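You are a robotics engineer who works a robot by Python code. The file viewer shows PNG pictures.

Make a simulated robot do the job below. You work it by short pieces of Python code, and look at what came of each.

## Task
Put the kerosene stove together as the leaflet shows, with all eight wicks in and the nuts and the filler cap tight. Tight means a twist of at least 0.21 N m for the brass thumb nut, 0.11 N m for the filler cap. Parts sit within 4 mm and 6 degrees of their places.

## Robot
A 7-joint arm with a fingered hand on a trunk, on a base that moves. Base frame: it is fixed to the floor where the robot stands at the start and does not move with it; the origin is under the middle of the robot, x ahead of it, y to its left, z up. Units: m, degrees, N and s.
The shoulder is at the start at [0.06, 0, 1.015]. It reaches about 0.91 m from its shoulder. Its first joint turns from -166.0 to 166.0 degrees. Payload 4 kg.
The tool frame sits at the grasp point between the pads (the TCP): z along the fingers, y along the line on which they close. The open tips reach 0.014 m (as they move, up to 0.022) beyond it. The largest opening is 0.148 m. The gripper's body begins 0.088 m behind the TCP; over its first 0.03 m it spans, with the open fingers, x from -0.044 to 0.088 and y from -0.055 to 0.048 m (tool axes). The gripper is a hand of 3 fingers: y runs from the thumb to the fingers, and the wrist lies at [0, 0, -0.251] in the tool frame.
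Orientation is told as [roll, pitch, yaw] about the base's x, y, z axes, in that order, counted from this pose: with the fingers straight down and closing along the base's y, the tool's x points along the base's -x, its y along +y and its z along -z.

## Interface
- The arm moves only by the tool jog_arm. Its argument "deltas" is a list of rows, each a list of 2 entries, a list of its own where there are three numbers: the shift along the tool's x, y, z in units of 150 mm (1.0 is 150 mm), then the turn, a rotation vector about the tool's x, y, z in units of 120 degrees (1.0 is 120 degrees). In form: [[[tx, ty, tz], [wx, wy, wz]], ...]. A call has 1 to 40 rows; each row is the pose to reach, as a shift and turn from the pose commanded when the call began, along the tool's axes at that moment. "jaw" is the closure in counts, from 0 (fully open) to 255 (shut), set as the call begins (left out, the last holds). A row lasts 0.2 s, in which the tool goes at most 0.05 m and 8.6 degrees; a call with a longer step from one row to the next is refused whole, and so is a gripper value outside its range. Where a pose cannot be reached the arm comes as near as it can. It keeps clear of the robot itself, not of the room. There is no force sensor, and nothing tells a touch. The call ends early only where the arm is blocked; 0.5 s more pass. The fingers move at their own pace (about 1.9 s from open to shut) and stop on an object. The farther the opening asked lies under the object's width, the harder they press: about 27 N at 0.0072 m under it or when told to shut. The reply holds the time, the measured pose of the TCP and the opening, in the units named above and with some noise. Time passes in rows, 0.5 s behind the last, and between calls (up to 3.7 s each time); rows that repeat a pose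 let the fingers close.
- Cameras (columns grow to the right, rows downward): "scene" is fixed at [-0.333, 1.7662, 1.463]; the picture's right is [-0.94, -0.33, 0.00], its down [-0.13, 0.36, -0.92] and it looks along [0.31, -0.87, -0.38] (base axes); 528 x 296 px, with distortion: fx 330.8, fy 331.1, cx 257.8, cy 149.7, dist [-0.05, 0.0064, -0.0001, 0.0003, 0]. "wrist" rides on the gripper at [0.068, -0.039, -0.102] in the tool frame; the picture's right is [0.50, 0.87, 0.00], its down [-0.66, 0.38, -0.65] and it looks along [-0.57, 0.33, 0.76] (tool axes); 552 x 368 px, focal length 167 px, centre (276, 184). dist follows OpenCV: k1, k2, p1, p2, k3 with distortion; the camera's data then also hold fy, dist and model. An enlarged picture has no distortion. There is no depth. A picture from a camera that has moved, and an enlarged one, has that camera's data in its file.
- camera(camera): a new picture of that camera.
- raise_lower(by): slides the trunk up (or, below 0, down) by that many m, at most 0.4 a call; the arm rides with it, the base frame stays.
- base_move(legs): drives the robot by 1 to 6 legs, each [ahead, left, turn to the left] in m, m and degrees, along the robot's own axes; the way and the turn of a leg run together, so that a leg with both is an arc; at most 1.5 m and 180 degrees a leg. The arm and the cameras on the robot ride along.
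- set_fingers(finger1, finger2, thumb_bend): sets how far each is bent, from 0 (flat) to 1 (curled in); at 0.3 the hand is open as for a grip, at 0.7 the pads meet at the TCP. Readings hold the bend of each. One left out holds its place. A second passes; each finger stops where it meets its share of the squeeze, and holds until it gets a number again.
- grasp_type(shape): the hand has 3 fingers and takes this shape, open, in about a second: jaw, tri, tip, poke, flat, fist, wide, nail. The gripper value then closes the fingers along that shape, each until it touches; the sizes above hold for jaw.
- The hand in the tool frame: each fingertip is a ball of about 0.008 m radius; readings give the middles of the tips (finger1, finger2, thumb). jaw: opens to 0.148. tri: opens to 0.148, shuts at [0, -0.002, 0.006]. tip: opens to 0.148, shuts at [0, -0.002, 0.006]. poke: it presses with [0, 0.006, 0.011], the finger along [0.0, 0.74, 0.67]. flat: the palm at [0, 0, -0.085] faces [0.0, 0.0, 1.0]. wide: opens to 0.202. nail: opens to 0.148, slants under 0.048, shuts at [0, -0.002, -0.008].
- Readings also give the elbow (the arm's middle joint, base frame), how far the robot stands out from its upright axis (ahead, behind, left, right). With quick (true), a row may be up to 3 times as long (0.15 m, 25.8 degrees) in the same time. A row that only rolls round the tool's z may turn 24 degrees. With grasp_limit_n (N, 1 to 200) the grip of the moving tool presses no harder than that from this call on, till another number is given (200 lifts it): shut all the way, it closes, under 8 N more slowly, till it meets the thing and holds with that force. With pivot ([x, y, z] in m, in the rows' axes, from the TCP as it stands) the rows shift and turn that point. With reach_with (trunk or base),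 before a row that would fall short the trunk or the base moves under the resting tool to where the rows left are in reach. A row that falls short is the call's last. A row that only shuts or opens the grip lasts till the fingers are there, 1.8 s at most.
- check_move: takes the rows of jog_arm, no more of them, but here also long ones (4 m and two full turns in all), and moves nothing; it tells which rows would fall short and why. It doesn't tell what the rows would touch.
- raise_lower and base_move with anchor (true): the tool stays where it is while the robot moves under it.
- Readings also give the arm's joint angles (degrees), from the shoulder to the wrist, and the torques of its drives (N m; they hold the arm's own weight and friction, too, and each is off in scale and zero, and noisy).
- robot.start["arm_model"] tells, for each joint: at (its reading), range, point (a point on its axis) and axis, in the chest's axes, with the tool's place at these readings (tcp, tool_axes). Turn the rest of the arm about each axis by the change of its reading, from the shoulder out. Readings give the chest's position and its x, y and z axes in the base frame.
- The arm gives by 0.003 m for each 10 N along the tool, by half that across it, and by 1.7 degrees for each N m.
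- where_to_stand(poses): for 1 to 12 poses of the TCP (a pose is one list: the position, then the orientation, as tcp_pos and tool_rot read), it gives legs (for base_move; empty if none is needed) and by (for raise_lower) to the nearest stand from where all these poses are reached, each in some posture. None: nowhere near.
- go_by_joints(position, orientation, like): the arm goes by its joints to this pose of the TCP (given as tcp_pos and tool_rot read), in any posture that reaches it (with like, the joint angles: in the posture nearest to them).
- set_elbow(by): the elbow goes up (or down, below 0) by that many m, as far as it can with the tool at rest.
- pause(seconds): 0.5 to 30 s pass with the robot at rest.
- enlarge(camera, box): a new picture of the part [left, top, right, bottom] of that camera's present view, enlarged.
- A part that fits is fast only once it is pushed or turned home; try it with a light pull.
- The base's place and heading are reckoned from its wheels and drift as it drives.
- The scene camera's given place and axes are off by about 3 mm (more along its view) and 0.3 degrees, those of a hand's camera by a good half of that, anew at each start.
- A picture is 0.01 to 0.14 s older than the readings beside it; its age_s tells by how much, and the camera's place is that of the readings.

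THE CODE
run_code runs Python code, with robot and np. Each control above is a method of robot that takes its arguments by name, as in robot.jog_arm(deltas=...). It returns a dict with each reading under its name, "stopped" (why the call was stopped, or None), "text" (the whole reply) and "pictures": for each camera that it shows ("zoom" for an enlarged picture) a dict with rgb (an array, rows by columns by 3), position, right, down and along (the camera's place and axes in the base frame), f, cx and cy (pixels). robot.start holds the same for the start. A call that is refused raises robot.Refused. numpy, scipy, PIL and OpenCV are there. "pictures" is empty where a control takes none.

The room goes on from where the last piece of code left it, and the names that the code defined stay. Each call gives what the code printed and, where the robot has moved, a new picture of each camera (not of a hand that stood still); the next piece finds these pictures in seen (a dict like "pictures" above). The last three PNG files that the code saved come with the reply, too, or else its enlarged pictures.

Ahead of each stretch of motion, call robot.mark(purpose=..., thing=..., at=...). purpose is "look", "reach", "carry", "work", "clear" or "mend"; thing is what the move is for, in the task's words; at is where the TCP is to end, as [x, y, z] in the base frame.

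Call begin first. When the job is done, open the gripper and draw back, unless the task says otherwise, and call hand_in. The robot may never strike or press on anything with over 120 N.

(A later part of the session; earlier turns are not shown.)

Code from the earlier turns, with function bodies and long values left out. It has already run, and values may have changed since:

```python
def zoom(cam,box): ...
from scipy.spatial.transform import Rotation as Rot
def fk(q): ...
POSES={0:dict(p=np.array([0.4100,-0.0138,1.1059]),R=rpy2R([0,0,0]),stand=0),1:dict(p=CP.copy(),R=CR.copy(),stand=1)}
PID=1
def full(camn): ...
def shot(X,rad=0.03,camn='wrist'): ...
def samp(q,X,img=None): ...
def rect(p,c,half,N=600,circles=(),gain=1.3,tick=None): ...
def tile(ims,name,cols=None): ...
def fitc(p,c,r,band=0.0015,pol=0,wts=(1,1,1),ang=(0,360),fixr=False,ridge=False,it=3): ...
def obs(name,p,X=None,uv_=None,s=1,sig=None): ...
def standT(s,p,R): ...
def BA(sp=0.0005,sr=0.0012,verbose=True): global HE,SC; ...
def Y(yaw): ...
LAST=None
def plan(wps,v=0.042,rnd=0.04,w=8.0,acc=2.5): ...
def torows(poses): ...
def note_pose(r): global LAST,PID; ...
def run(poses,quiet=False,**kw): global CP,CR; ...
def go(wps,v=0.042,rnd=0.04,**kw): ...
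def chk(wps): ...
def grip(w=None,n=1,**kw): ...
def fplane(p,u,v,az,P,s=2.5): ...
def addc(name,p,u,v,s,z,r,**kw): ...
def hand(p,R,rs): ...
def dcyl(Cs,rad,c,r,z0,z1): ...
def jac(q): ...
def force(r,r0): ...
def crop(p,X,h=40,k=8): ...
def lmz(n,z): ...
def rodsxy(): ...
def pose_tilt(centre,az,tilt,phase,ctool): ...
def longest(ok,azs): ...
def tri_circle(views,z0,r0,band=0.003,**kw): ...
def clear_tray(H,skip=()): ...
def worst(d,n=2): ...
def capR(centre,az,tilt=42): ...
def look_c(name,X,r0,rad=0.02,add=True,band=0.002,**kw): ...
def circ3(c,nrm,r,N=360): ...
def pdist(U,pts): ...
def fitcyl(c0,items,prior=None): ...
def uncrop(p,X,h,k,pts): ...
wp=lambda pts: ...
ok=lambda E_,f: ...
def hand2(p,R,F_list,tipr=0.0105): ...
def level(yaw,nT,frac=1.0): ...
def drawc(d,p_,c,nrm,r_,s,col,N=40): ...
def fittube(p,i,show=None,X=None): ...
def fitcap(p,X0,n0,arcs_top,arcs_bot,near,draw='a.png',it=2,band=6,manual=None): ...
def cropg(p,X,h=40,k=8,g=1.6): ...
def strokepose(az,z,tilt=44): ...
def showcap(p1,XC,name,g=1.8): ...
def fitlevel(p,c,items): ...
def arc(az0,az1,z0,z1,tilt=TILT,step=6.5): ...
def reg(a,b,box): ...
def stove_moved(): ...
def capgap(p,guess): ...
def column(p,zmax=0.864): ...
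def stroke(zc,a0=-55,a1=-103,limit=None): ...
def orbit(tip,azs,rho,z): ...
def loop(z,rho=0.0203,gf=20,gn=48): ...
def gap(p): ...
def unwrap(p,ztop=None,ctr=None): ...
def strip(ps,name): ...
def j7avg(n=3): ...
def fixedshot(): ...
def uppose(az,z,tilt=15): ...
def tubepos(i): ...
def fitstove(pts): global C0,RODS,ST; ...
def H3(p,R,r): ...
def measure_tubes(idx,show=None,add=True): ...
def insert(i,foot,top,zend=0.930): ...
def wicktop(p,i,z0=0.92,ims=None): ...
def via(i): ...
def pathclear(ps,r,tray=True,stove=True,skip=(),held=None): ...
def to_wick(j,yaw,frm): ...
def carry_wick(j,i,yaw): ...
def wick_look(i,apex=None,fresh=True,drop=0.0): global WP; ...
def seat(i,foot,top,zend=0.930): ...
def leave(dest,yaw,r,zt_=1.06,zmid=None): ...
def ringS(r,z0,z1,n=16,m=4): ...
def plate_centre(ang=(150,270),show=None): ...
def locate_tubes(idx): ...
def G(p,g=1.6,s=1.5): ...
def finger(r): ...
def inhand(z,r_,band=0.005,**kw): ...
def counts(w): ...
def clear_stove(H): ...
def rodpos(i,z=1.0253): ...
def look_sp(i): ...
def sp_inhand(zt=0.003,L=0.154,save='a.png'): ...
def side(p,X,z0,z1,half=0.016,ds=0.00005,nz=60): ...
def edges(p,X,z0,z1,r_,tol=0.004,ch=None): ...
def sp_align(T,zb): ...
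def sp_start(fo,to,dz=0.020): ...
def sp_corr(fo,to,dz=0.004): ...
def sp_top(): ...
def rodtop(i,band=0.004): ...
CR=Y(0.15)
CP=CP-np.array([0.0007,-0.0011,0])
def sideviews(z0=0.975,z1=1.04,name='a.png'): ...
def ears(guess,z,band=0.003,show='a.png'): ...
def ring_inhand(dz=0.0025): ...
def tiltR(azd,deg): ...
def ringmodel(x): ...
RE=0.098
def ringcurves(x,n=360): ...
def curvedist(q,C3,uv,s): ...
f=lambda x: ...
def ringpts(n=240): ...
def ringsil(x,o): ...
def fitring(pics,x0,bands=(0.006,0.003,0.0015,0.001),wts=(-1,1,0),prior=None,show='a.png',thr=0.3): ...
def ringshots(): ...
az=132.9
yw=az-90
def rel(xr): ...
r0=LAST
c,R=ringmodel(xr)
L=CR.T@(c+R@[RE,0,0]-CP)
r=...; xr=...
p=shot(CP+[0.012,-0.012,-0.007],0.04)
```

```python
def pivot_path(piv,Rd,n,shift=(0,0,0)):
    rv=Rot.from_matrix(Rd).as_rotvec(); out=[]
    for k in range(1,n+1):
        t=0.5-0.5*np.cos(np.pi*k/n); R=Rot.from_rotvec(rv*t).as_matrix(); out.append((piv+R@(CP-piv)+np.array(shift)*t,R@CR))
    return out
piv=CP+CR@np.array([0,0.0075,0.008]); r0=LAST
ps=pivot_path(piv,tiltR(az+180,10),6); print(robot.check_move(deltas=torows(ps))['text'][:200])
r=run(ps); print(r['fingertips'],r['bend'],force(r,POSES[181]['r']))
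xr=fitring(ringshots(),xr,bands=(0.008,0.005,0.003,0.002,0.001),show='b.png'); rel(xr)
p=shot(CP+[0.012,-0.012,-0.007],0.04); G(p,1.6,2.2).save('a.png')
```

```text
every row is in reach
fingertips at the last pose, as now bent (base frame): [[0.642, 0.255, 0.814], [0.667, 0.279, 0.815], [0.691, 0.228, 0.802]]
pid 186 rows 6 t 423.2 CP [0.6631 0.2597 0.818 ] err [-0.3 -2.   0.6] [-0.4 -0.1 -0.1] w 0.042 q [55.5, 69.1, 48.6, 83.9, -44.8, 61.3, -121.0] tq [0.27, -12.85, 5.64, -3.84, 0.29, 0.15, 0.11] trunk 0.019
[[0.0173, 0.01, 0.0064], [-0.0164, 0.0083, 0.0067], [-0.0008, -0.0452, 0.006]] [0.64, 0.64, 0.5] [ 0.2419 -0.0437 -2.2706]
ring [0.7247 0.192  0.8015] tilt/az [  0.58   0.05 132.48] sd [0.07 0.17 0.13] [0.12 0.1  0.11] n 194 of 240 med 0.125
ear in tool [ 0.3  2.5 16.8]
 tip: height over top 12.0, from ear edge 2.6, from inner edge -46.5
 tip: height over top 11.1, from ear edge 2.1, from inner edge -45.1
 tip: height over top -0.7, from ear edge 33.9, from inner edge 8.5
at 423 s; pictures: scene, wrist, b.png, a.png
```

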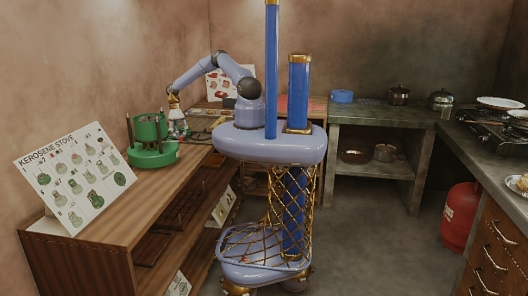

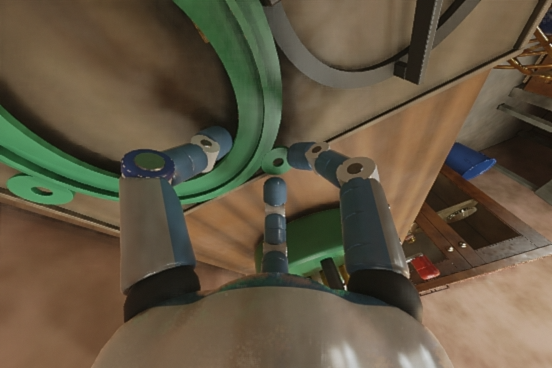

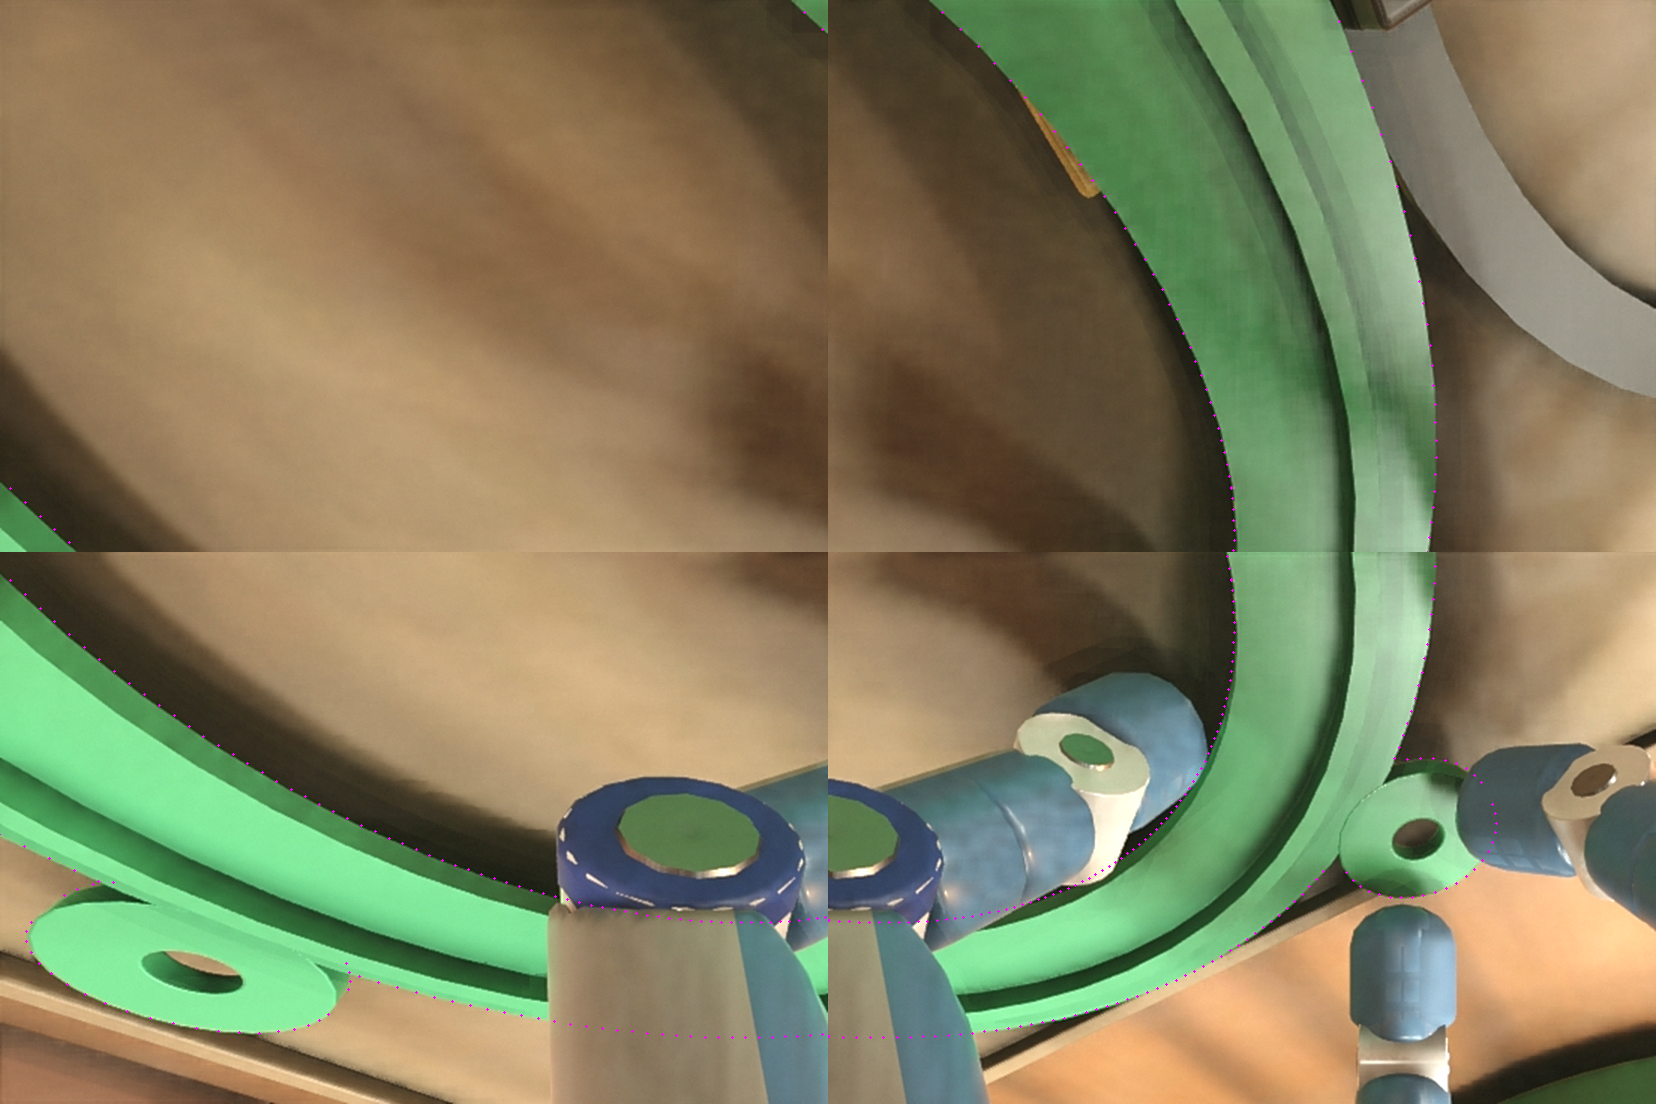

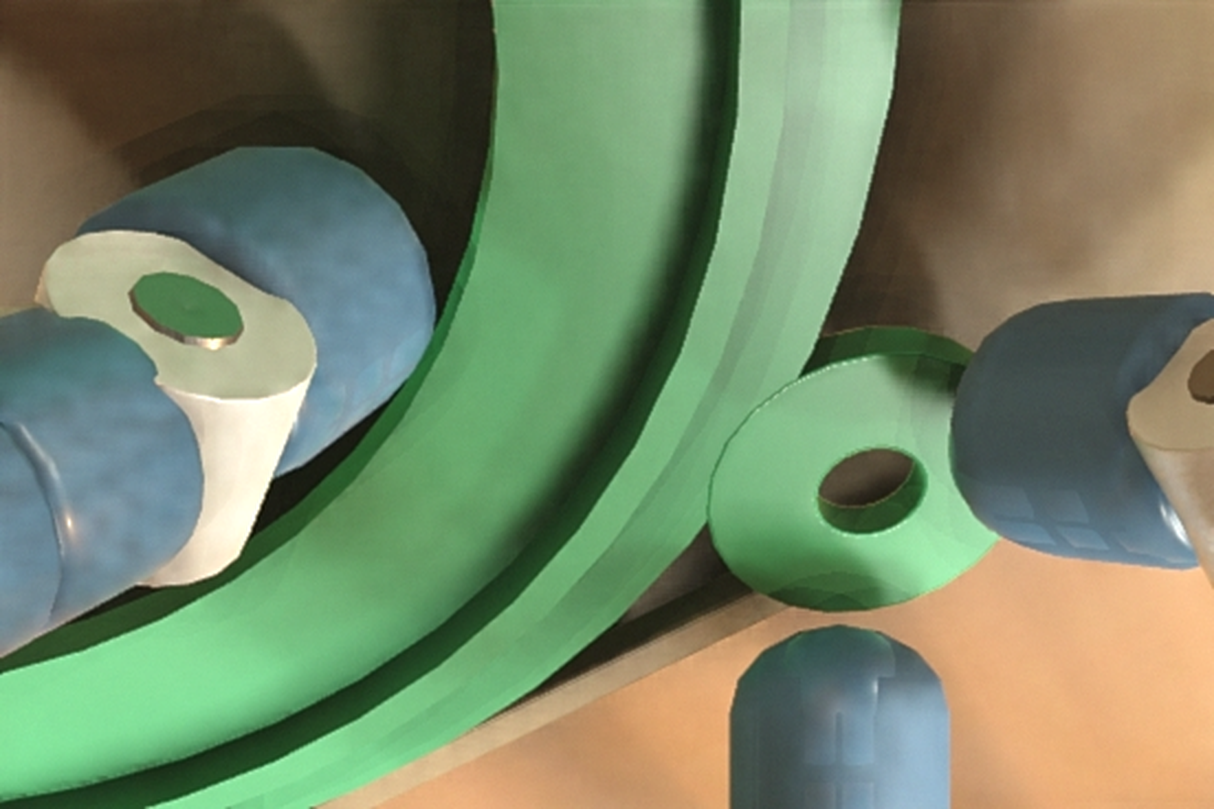

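```python
RCn=np.array([0.7265,0.1895,0.802])
robot.mark(purpose='mend',thing='top ring',at=[float(RCn[0]),float(RCn[1]),0.812])
wps=[([CP[0]+0.002,CP[1]-0.002,0.845],tiltR(az+180,8)@Y(38),0.012),([RCn[0],RCn[1],0.86],Y(12.5),0.03)]
print(chk(wps)[:30])
r=go(wps,rnd=0.012)
r=robot.set_fingers(finger1=0.0,finger2=0.0,thumb_bend=0.0); note_pose(r); print(r['fingertips'],r['bend'])
s_=shot(CP+[0,0,0.03],0.1,'scene'); G(s_,1.6,2.2).save('a.png')
```

```text
every row is in reach
fingerti
pid 187 rows 8 t 425.4 CP [0.7265 0.1895 0.86  ] err [-0.8 -1.3  1. ] [-0.4  0.2  0. ] w 0.041 q [50.6, 62.6, 40.4, 75.9, -43.8, 57.2, -95.4] tq [0.5, -12.56, 4.93, -5.71, 0.22, 0.14, 0.03] trunk 0.019
[[0.0443, 0.0256, 0.0109], [-0.0444, 0.025, 0.0097], [-0.0003, -0.0886, -0.0012]] [0.46, 0.46, 0.38]
at 427 s; pictures: scene, wrist, a.png
```

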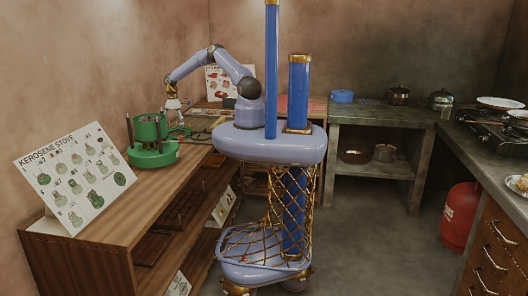

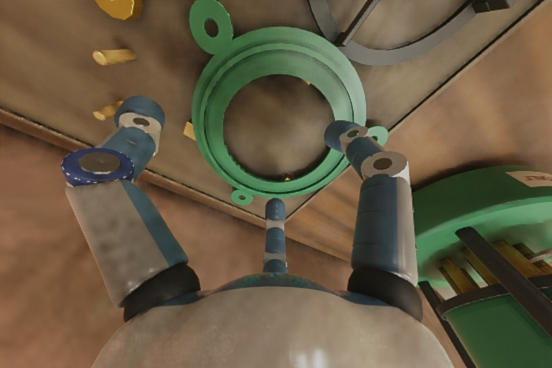

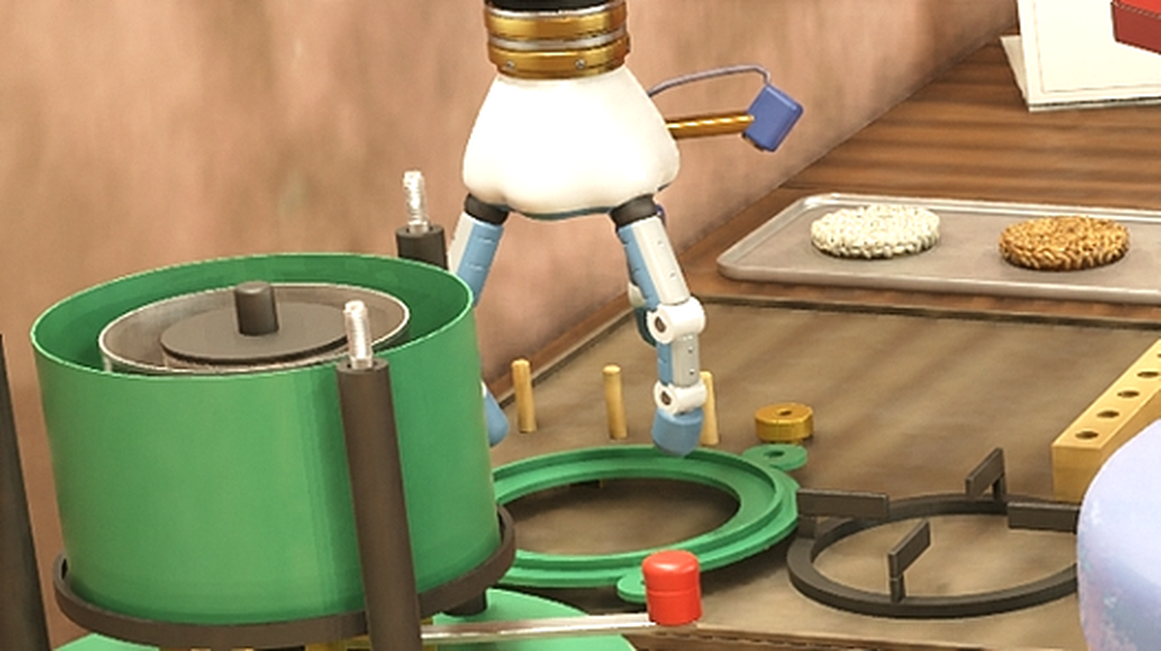

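```python
for i in range(3):
    r=robot.pause(seconds=0.7); print(r['clock'],r['fingertips'],r['bend'])
note_pose(r)
s_=shot(CP+[0,0,0.03],0.1,'scene'); G(s_,1.6,2.2).save('a.png')
```

```text
427.4 [[0.0644, 0.0364, 0.0082], [-0.0638, 0.0373, 0.0071], [0.0, -0.0982, -0.0051]] [0.34, 0.35, 0.32]
428.1 [[0.0834, 0.0482, -0.0017], [-0.0821, 0.0473, -0.0023], [-0.0002, -0.1061, -0.0105]] [0.18, 0.2, 0.01]
428.8 [[0.0968, 0.0555, -0.0142], [-0.0948, 0.0543, -0.0109], [0.0003, -0.1107, -0.0137]] [0.02, 0.06, 0.0]
at 429 s; pictures: scene, wrist, a.png
```

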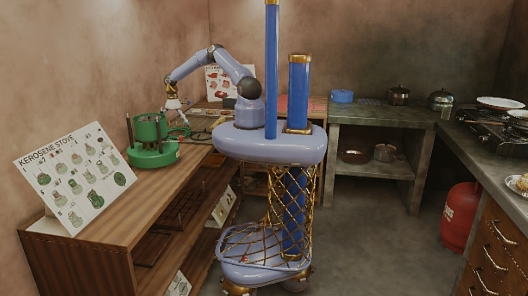

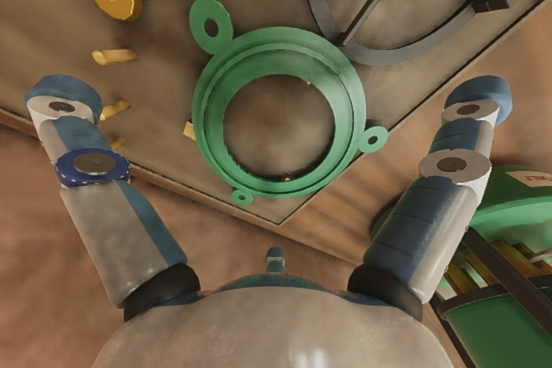

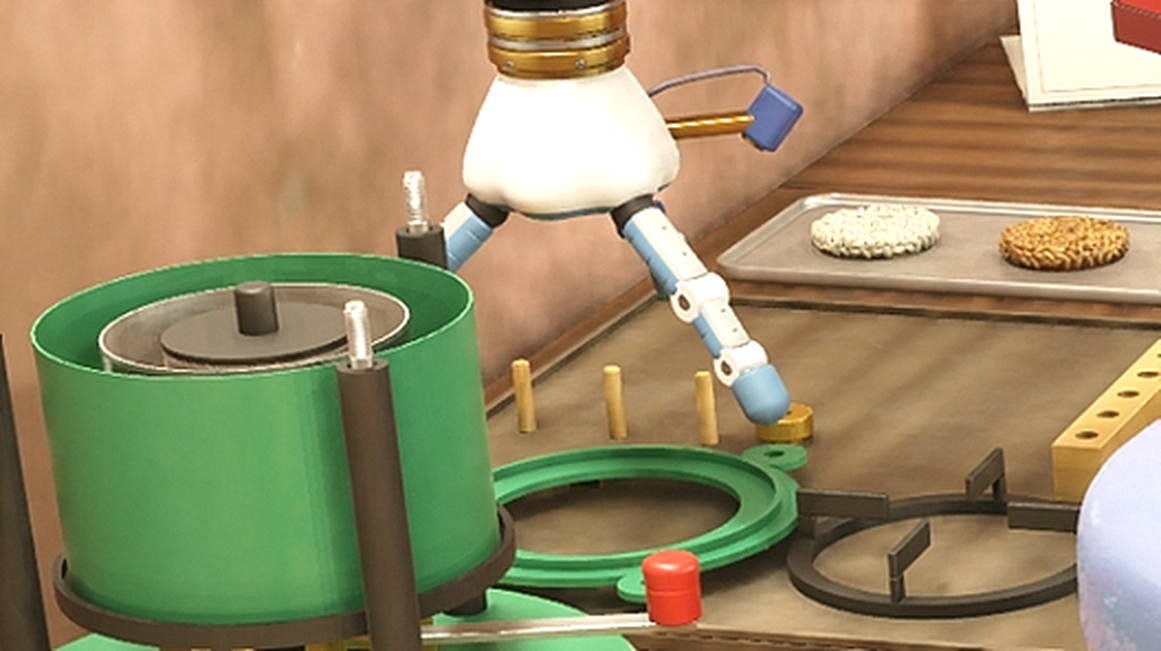

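```python
def ringshots2():
    out=[]
    for b in ([140,0,320,120],[260,0,440,120],[140,110,320,230],[260,110,440,230]):
        p=zoom('wrist',b); p['pid']=PID; out.append(p)
    return out
xr=fitring(ringshots2(),[0.7247,0.192,0.802,0,0,np.radians(132.5)],bands=(0.004,0.002,0.001),show='b.png')
r=robot.grasp_type(shape='flat'); note_pose(r); print(r['clock'],r['fingertips'],r['bend'])
r=go([([xr[0]+0.001,xr[1]-0.001,0.845],None,0.004)]); print(r['clock'],r['fingertips'],r['bend'])
s_=shot(CP+[0,0,0.03],0.1,'scene'); G(s_,1.6,2.2).save('a.png')
```

```text
ring [0.7245 0.1918 0.8027] tilt/az [  0.25   0.11 132.27] sd [0.07 0.06 0.12] [0.11 0.1  0.07] n 384 of 529 med 0.152
429.7 [[0.0156, 0.0143, 0.0161], [-0.0175, 0.0101, 0.0151], [0.0001, 0.0286, -0.0058]] [0.59, 0.59, 0.78]
pid 191 rows 6 t 431.1 CP [0.7255 0.1908 0.845 ] err [-0.3 -1.7  1. ] [-0.3  0.2  0.1] w 0.1422 q [50.2, 63.9, 39.7, 76.0, -44.3, 55.8, -95.0] tq [-0.18, -13.24, 4.5, -5.9, 0.2, 0.06, 0.04] trunk 0.019
431.1 [[0.0136, 0.0126, 0.0143], [-0.0157, 0.0075, 0.015], [0.0002, 0.0341, -0.0108]] [0.61, 0.6, 0.77]
at 431 s; pictures: scene, wrist, b.png, a.png
```

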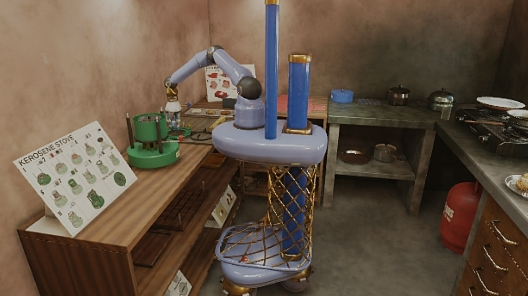

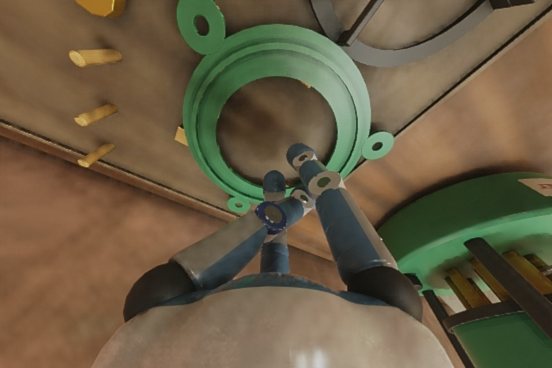

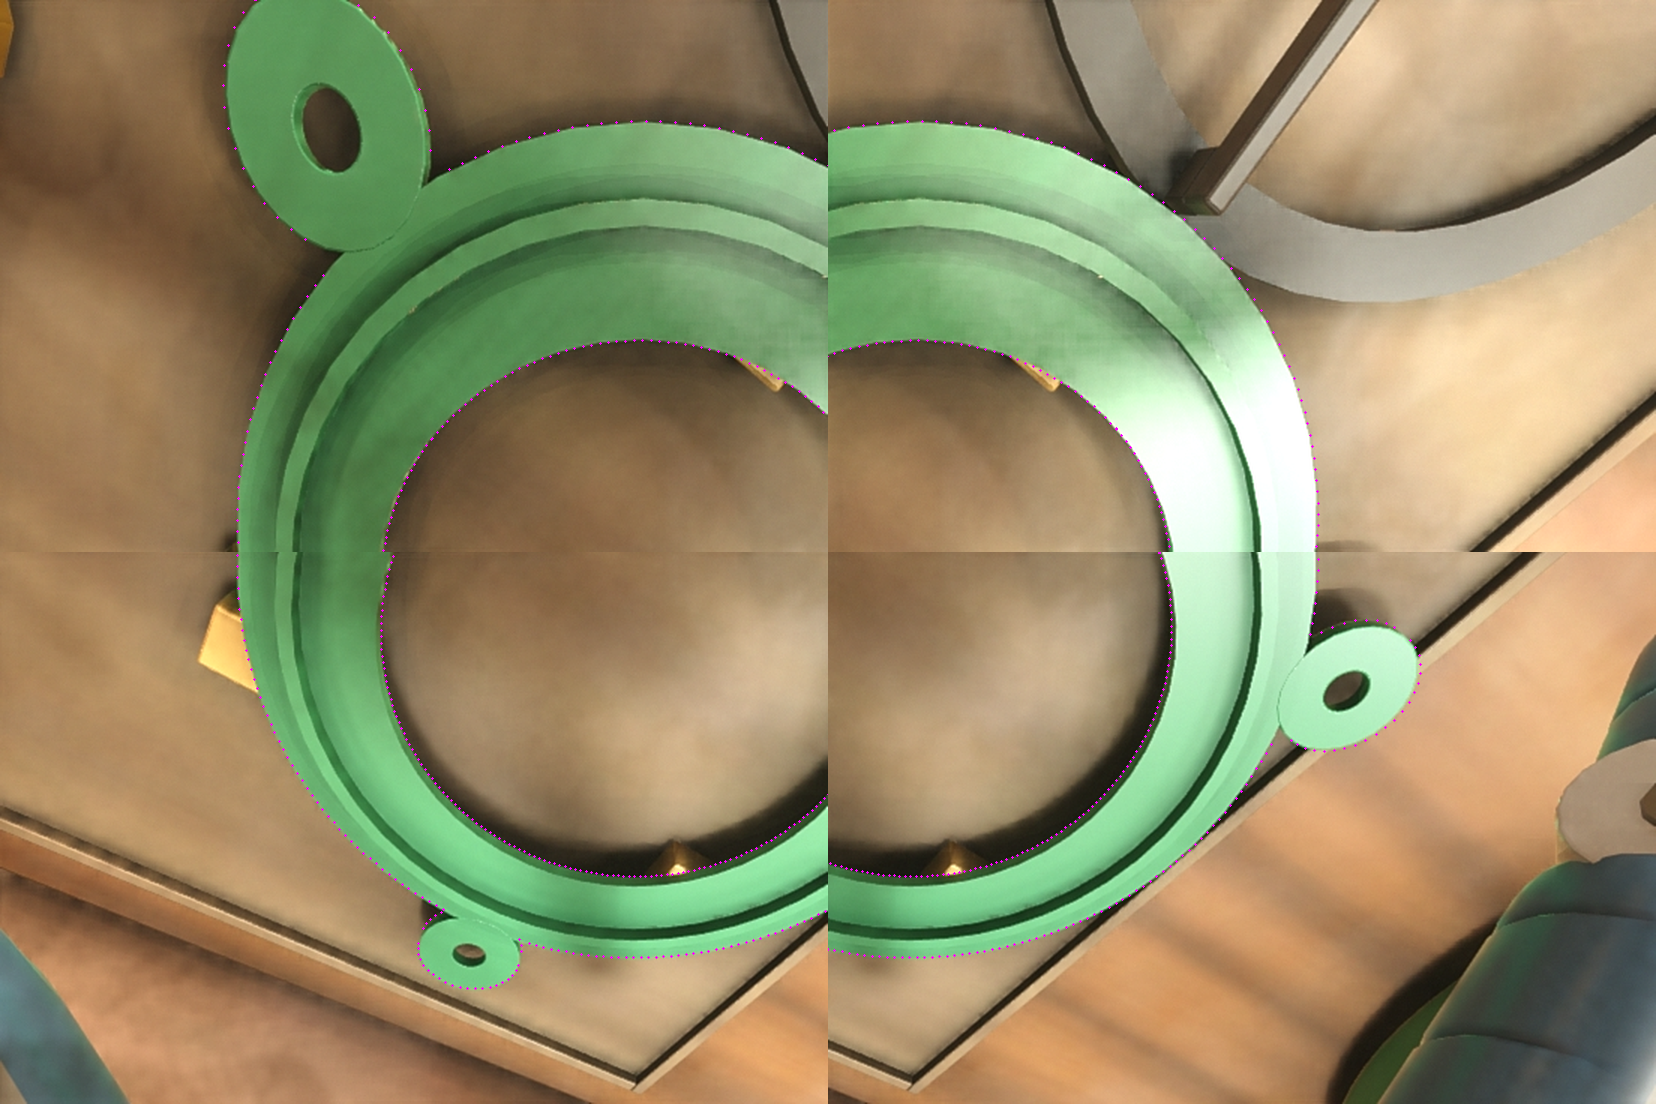

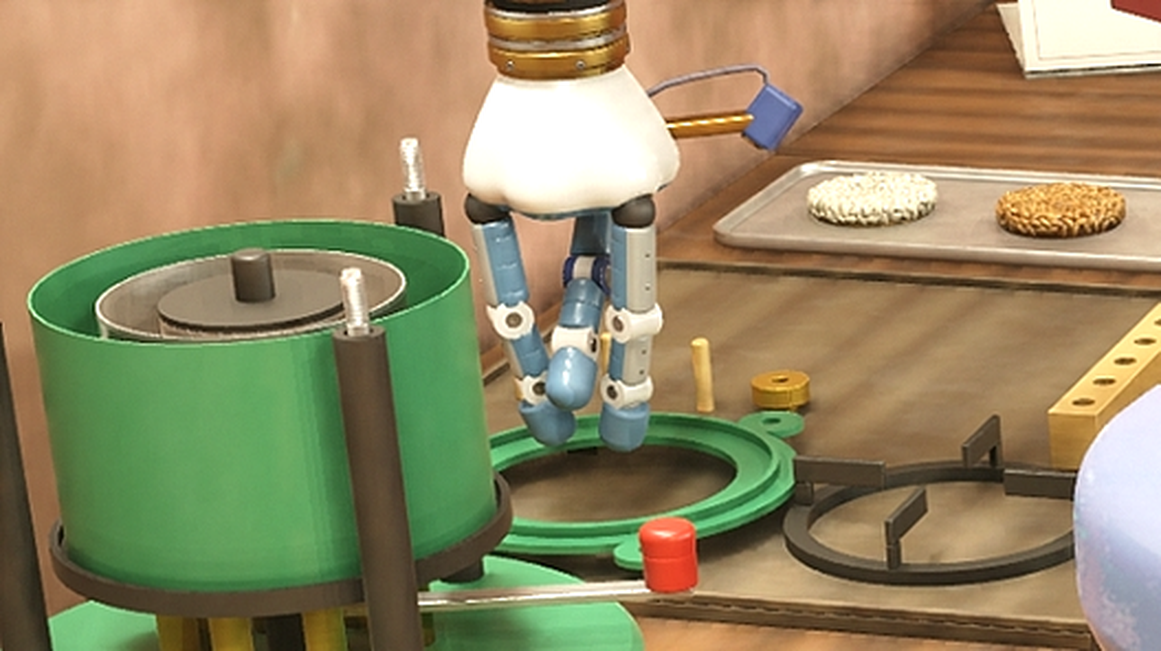

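```python
r=robot.set_fingers(finger1=0.527,finger2=0.527,thumb_bend=0.55); note_pose(r); print(r['clock'],r['fingertips'],r['bend'])
r=go([([xr[0]+0.002,xr[1]-0.0015,0.826],None,0.0025)]); print(r['clock'],r['fingertips'],r['bend'])
xr=fitring(ringshots2(),xr,bands=(0.004,0.002,0.001),show=None); rel(xr)
```

```text
432.4 [[0.0255, 0.0153, 0.0144], [-0.0277, 0.0145, 0.0148], [-0.0002, 0.0154, 0.0012]] [0.55, 0.55, 0.3]
pid 193 rows 10 t 434.9 CP [0.7265 0.1903 0.826 ] err [-0.5 -1.8  1.5] [-0.3  0.2  0.1] w 0.0465 q [50.3, 66.6, 40.0, 75.3, -46.6, 54.7, -94.1] tq [0.12, -13.47, 4.98, -5.5, 0.13, 0.08, 0.05] trunk 0.019
434.9 [[0.0351, 0.0208, 0.0061], [-0.0367, 0.0209, 0.0068], [-0.0007, -0.0287, 0.0079]] [0.52, 0.52, 0.61]
ring [0.7255 0.1913 0.8021] tilt/az [  0.36  -0.27 132.27] sd [0.06 0.06 0.09] [0.09 0.08 0.06] n 336 of 414 med 0.119
ear in tool [49.4 86.2 23.8]
 tip: height over top 17.9, from ear edge 51.9, from inner edge 18.2
 tip: height over top 16.8, from ear edge 93.1, from inner edge 15.2
 tip: height over top 16.2, from ear edge 110.4, from inner edge 27.9
at 435 s; pictures: scene, wrist, 766_zoom.png, 767_zoom.png, 768_zoom.png
```

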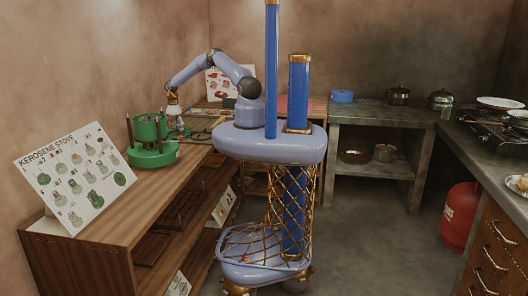

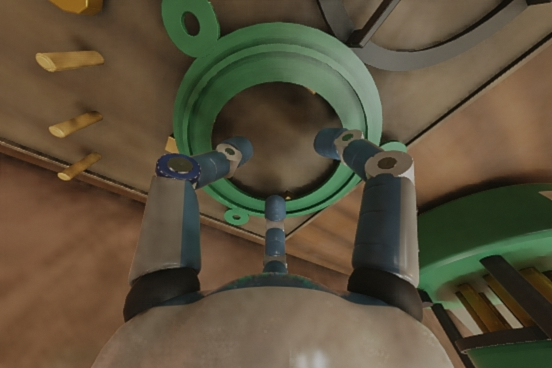

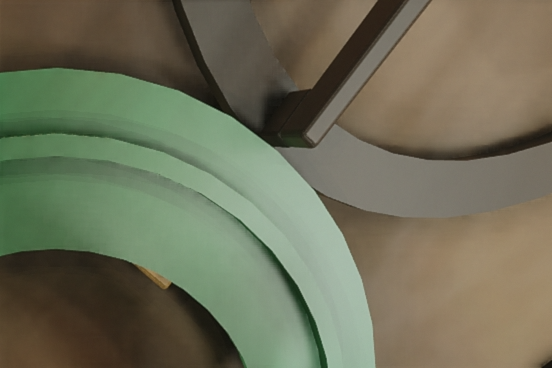

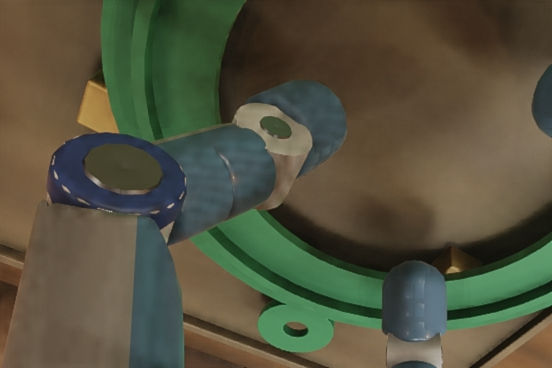

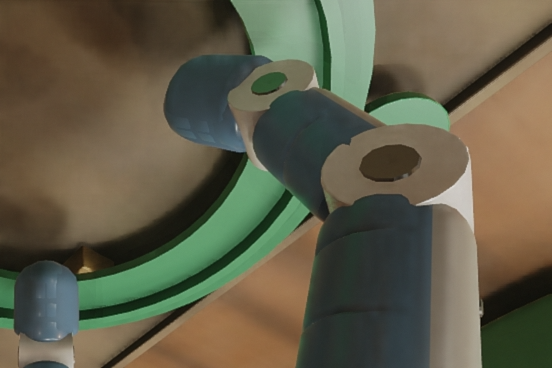

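```python
r0=LAST
r=go([([0.7285,0.190,0.8078],None,0.005)]); print(r['clock'],r['fingertips'],r['bend'],force(r,r0))
r0=r
r=robot.set_fingers(finger1=0.0,finger2=0.0,thumb_bend=0.0); note_pose(r); print(r['clock'],r['fingertips'],r['bend'],force(r,r0),np.array(r['tcp_pos'])-CP)
r=run([(CP+[0,0,0.0008*k],CR) for k in (1,2,3,4)]); print(r['clock'],r['fingertips'],r['bend'],force(r,r0))
xr=fitring(ringshots2(),xr+[0.003,-0.001,0,0,0,0],bands=(0.006,0.004,0.002,0.001),show='b.png'); rel(xr)
s_=shot(CP+[0,0,0.03],0.1,'scene'); G(s_,1.6,2.2).save('a.png')
```

```text
pid 194 rows 6 t 436.4 CP [0.7285 0.19   0.8078] err [ 0.7 -0.7  0.3] [-0.3  0.2  0. ] w 0.0522 q [49.4, 68.9, 39.0, 73.8, -47.2, 53.7, -94.2] tq [-0.47, -13.27, 4.67, -5.83, 0.1, 0.11, 0.03] trunk 0.019
436.4 [[0.0351, 0.0208, 0.0061], [-0.0354, 0.0206, 0.0064], [-0.0008, -0.0357, 0.0054]] [0.52, 0.52, 0.55] [-0.0116 -0.0169  0.3463]
437.6 [[0.0436, 0.0261, 0.0064], [-0.0436, 0.0239, 0.0077], [-0.0001, -0.0508, 0.0065]] [0.47, 0.47, 0.46] [-0.3871  2.1154  1.7782] [-0.0006 -0.0007  0.0025]
pid 196 rows 4 t 438.6 CP [0.7285 0.19   0.811 ] err [-0.1 -1.9  0.9] [0.1 0.  0. ] w 0.0741 q [49.7, 68.6, 39.3, 73.8, -46.9, 53.9, -94.5] tq [0.19, -13.46, 4.78, -5.78, -0.02, 0.16, 0.05] trunk 0.019
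438.6 [[0.0448, 0.0249, 0.0057], [-0.0424, 0.0255, 0.0074], [-0.0005, -0.0526, 0.0054]] [0.46, 0.47, 0.46] [ 0.1643  0.5827 -0.5313]
ring [0.7288 0.1885 0.8036] tilt/az [ -1.42  -0.91 132.61] sd [0.07 0.06 0.08] [0.07 0.09 0.09] n 311 of 380 med 0.109
ear in tool [49.2 83.2 10.2]
 tip: height over top 2.8, from ear edge 43.6, from inner edge 5.8
 tip: height over top 0.3, from ear edge 93.3, from inner edge 7.4
 tip: height over top 0.5, from ear edge 129.7, from inner edge 6.6
at 439 s; pictures: scene, wrist, b.png, a.png
```

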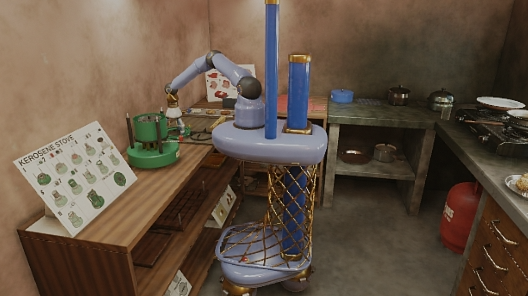

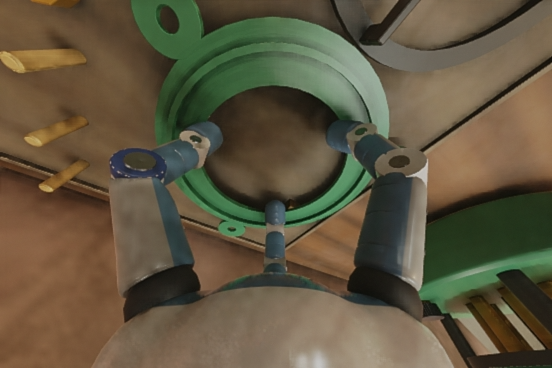

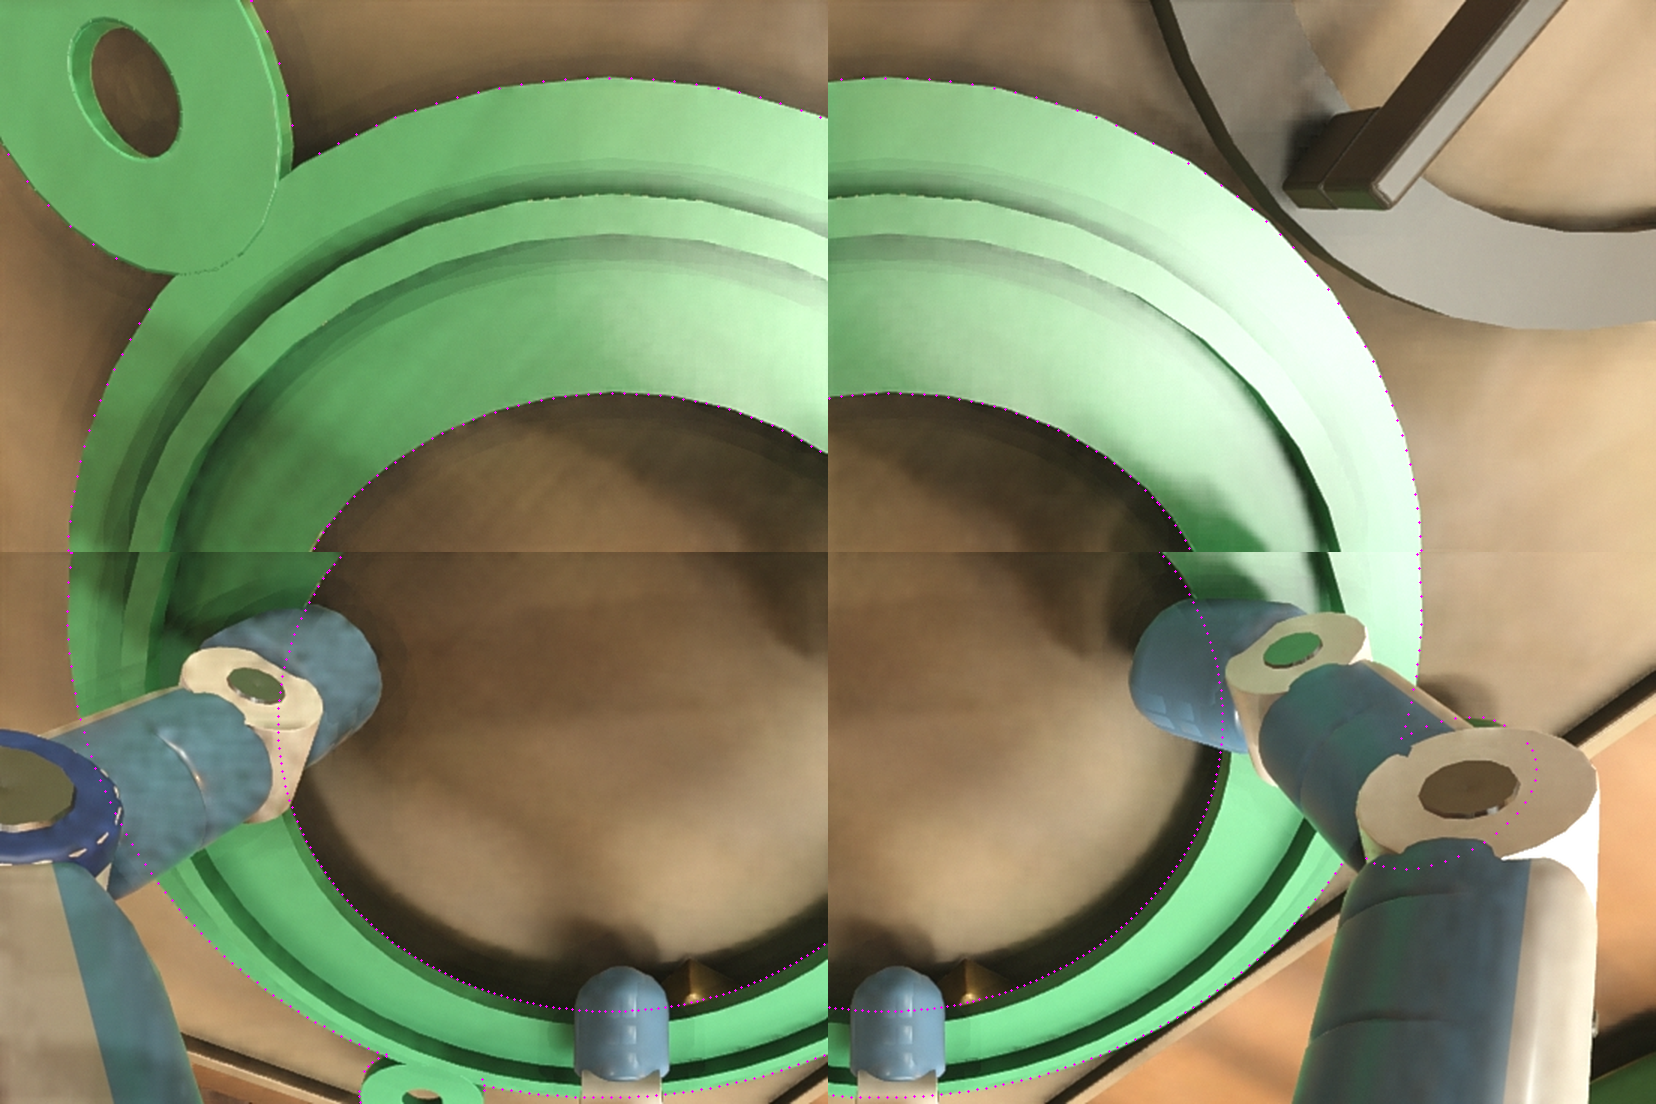

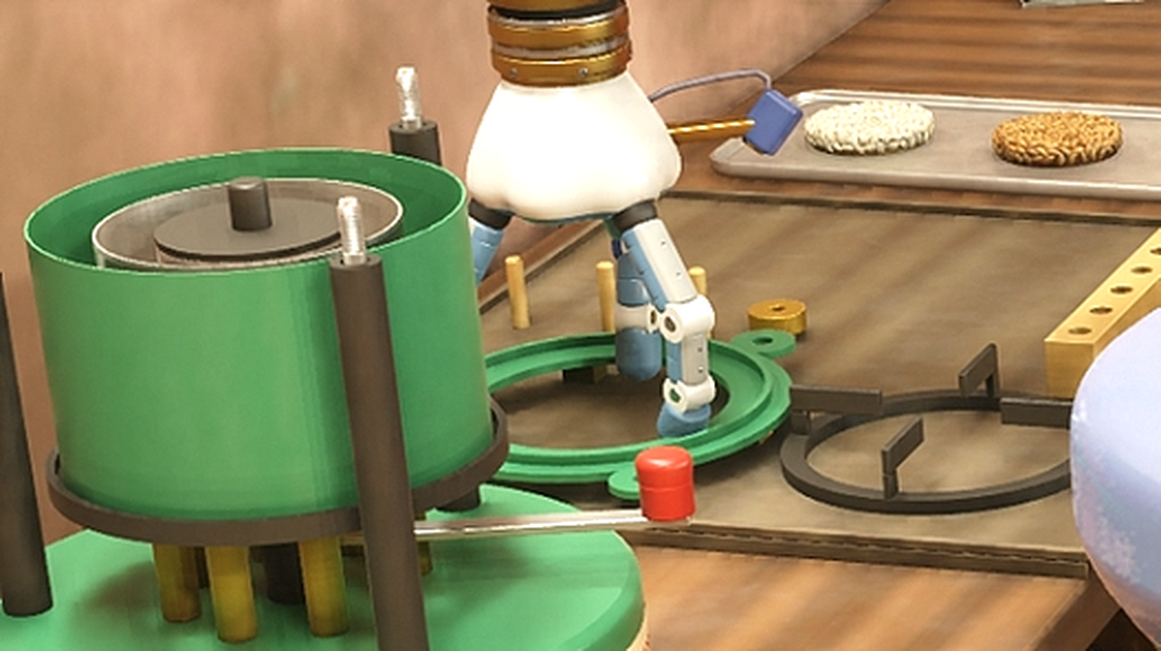

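```python
r=run([(np.array([CP[0]+0.001,CP[1],0.8112]),CR)],grasp_limit_n=20)
r=robot.grasp_type(shape='flat'); note_pose(r); print(r['clock'],r['fingertips'],np.array(r['tcp_pos'])-CP)
xr=fitring(ringshots2(),[0.7288,0.1885,0.802,0,0,xr[5]],bands=(0.004,0.002,0.001),show=None); rel(xr)
thang=lambda r: np.degrees(np.arctan2(r['fingertips'][2][1]+0.039,r['fingertips'][2][2]+0.09))
a0,t0=thang(r),r['clock']
r=robot.set_fingers(thumb_bend=0.0); print(r['clock'],r['fingertips'],thang(r))
a1,t1=thang(r),r['clock']
r=robot.pause(seconds=0.5); print(r['clock'],r['fingertips'],thang(r))
w_=(a1-thang(r))/(r['clock']-t1); dt=(thang(r)-12)/12.5; print(w_,dt)
if dt>0.4: r=robot.pause(seconds=float(np.clip(dt,0.5,1.5))); print(r['clock'],r['fingertips'],thang(r))
r=robot.set_fingers(finger1=0.0,finger2=0.0,thumb_bend=0.0); print(r['clock'],r['fingertips'],thang(r))
r=robot.pause(seconds=1.0); note_pose(r); print(r['clock'],r['fingertips'],thang(r),force(r,r0),np.array(r['tcp_pos'])-CP)
xr=fitring(ringshots2(),xr,bands=(0.008,0.005,0.003,0.002,0.001),show='b.png'); rel(xr)
s_=shot(CP+[0,0,0.03],0.1,'scene'); G(s_,1.6,2.2).save('a.png')
```

```text
pid 197 rows 1 t 439.3 CP [0.7295 0.19   0.8112] err [0.3 0.2 1.8] [0.2 0.  0.1] w 0.0742 q [49.6, 68.6, 39.4, 73.6, -46.8, 54.1, -94.7] tq [0.23, -13.23, 4.72, -6.24, 0.01, -0.06, 0.12] trunk 0.019
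440.2 [[0.0119, 0.0121, 0.0151], [-0.0097, 0.0057, 0.014], [0.0001, 0.0313, -0.0078]] [0.0006 0.     0.0014]
ring [0.73   0.1879 0.8019] tilt/az [  0.27  -0.16 132.31] sd [0.08 0.07 0.09] [0.09 0.1  0.08] n 289 of 345 med 0.105
ear in tool [48.7 82.9  9.2]
 tip: height over top -5.8, from ear edge 64.8, from inner edge 39.2
 tip: height over top -4.7, from ear edge 81.8, from inner edge 45.3
 tip: height over top 17.0, from ear edge 55.9, from inner edge 24.2
441.5 [[0.0127, 0.0133, 0.0154], [-0.01, 0.0044, 0.0147], [-0.0003, -0.0151, 0.0144]] 12.894372336302668
442.0 [[0.0127, 0.0133, 0.0154], [-0.01, 0.0044, 0.0147], [0.0, -0.0503, 0.0155]] -6.113585972674787
38.015916617954915 -1.449086877813983
443.3 [[0.0285, 0.0086, 0.0158], [-0.0222, 0.011, 0.0161], [-0.0005, -0.0871, 0.0042]] -27.04957053212273
444.3 [[0.0285, 0.0086, 0.0158], [-0.021, 0.011, 0.016], [-0.0005, -0.0871, 0.0042]] -27.04957053212273 [ 0.4645 -0.2243  1.5464] [ 0.0007 -0.0001  0.0019]
ring [0.7337 0.1578 0.8123] tilt/az [ 14.82   9.87 133.37] sd [0.1  0.21 0.2 ] [0.2  0.17 0.19] n 76 of 117 med 0.165
ear in tool [ 51.5  47.4 -30.6]
 tip: height over top -30.6, from ear edge 42.0, from inner edge 16.6
 tip: height over top -26.0, from ear edge 74.9, from inner edge 12.2
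 tip: height over top 10.9, from ear edge 132.9, from inner edge 3.7
at 444 s; pictures: scene, wrist, b.png, a.png
```

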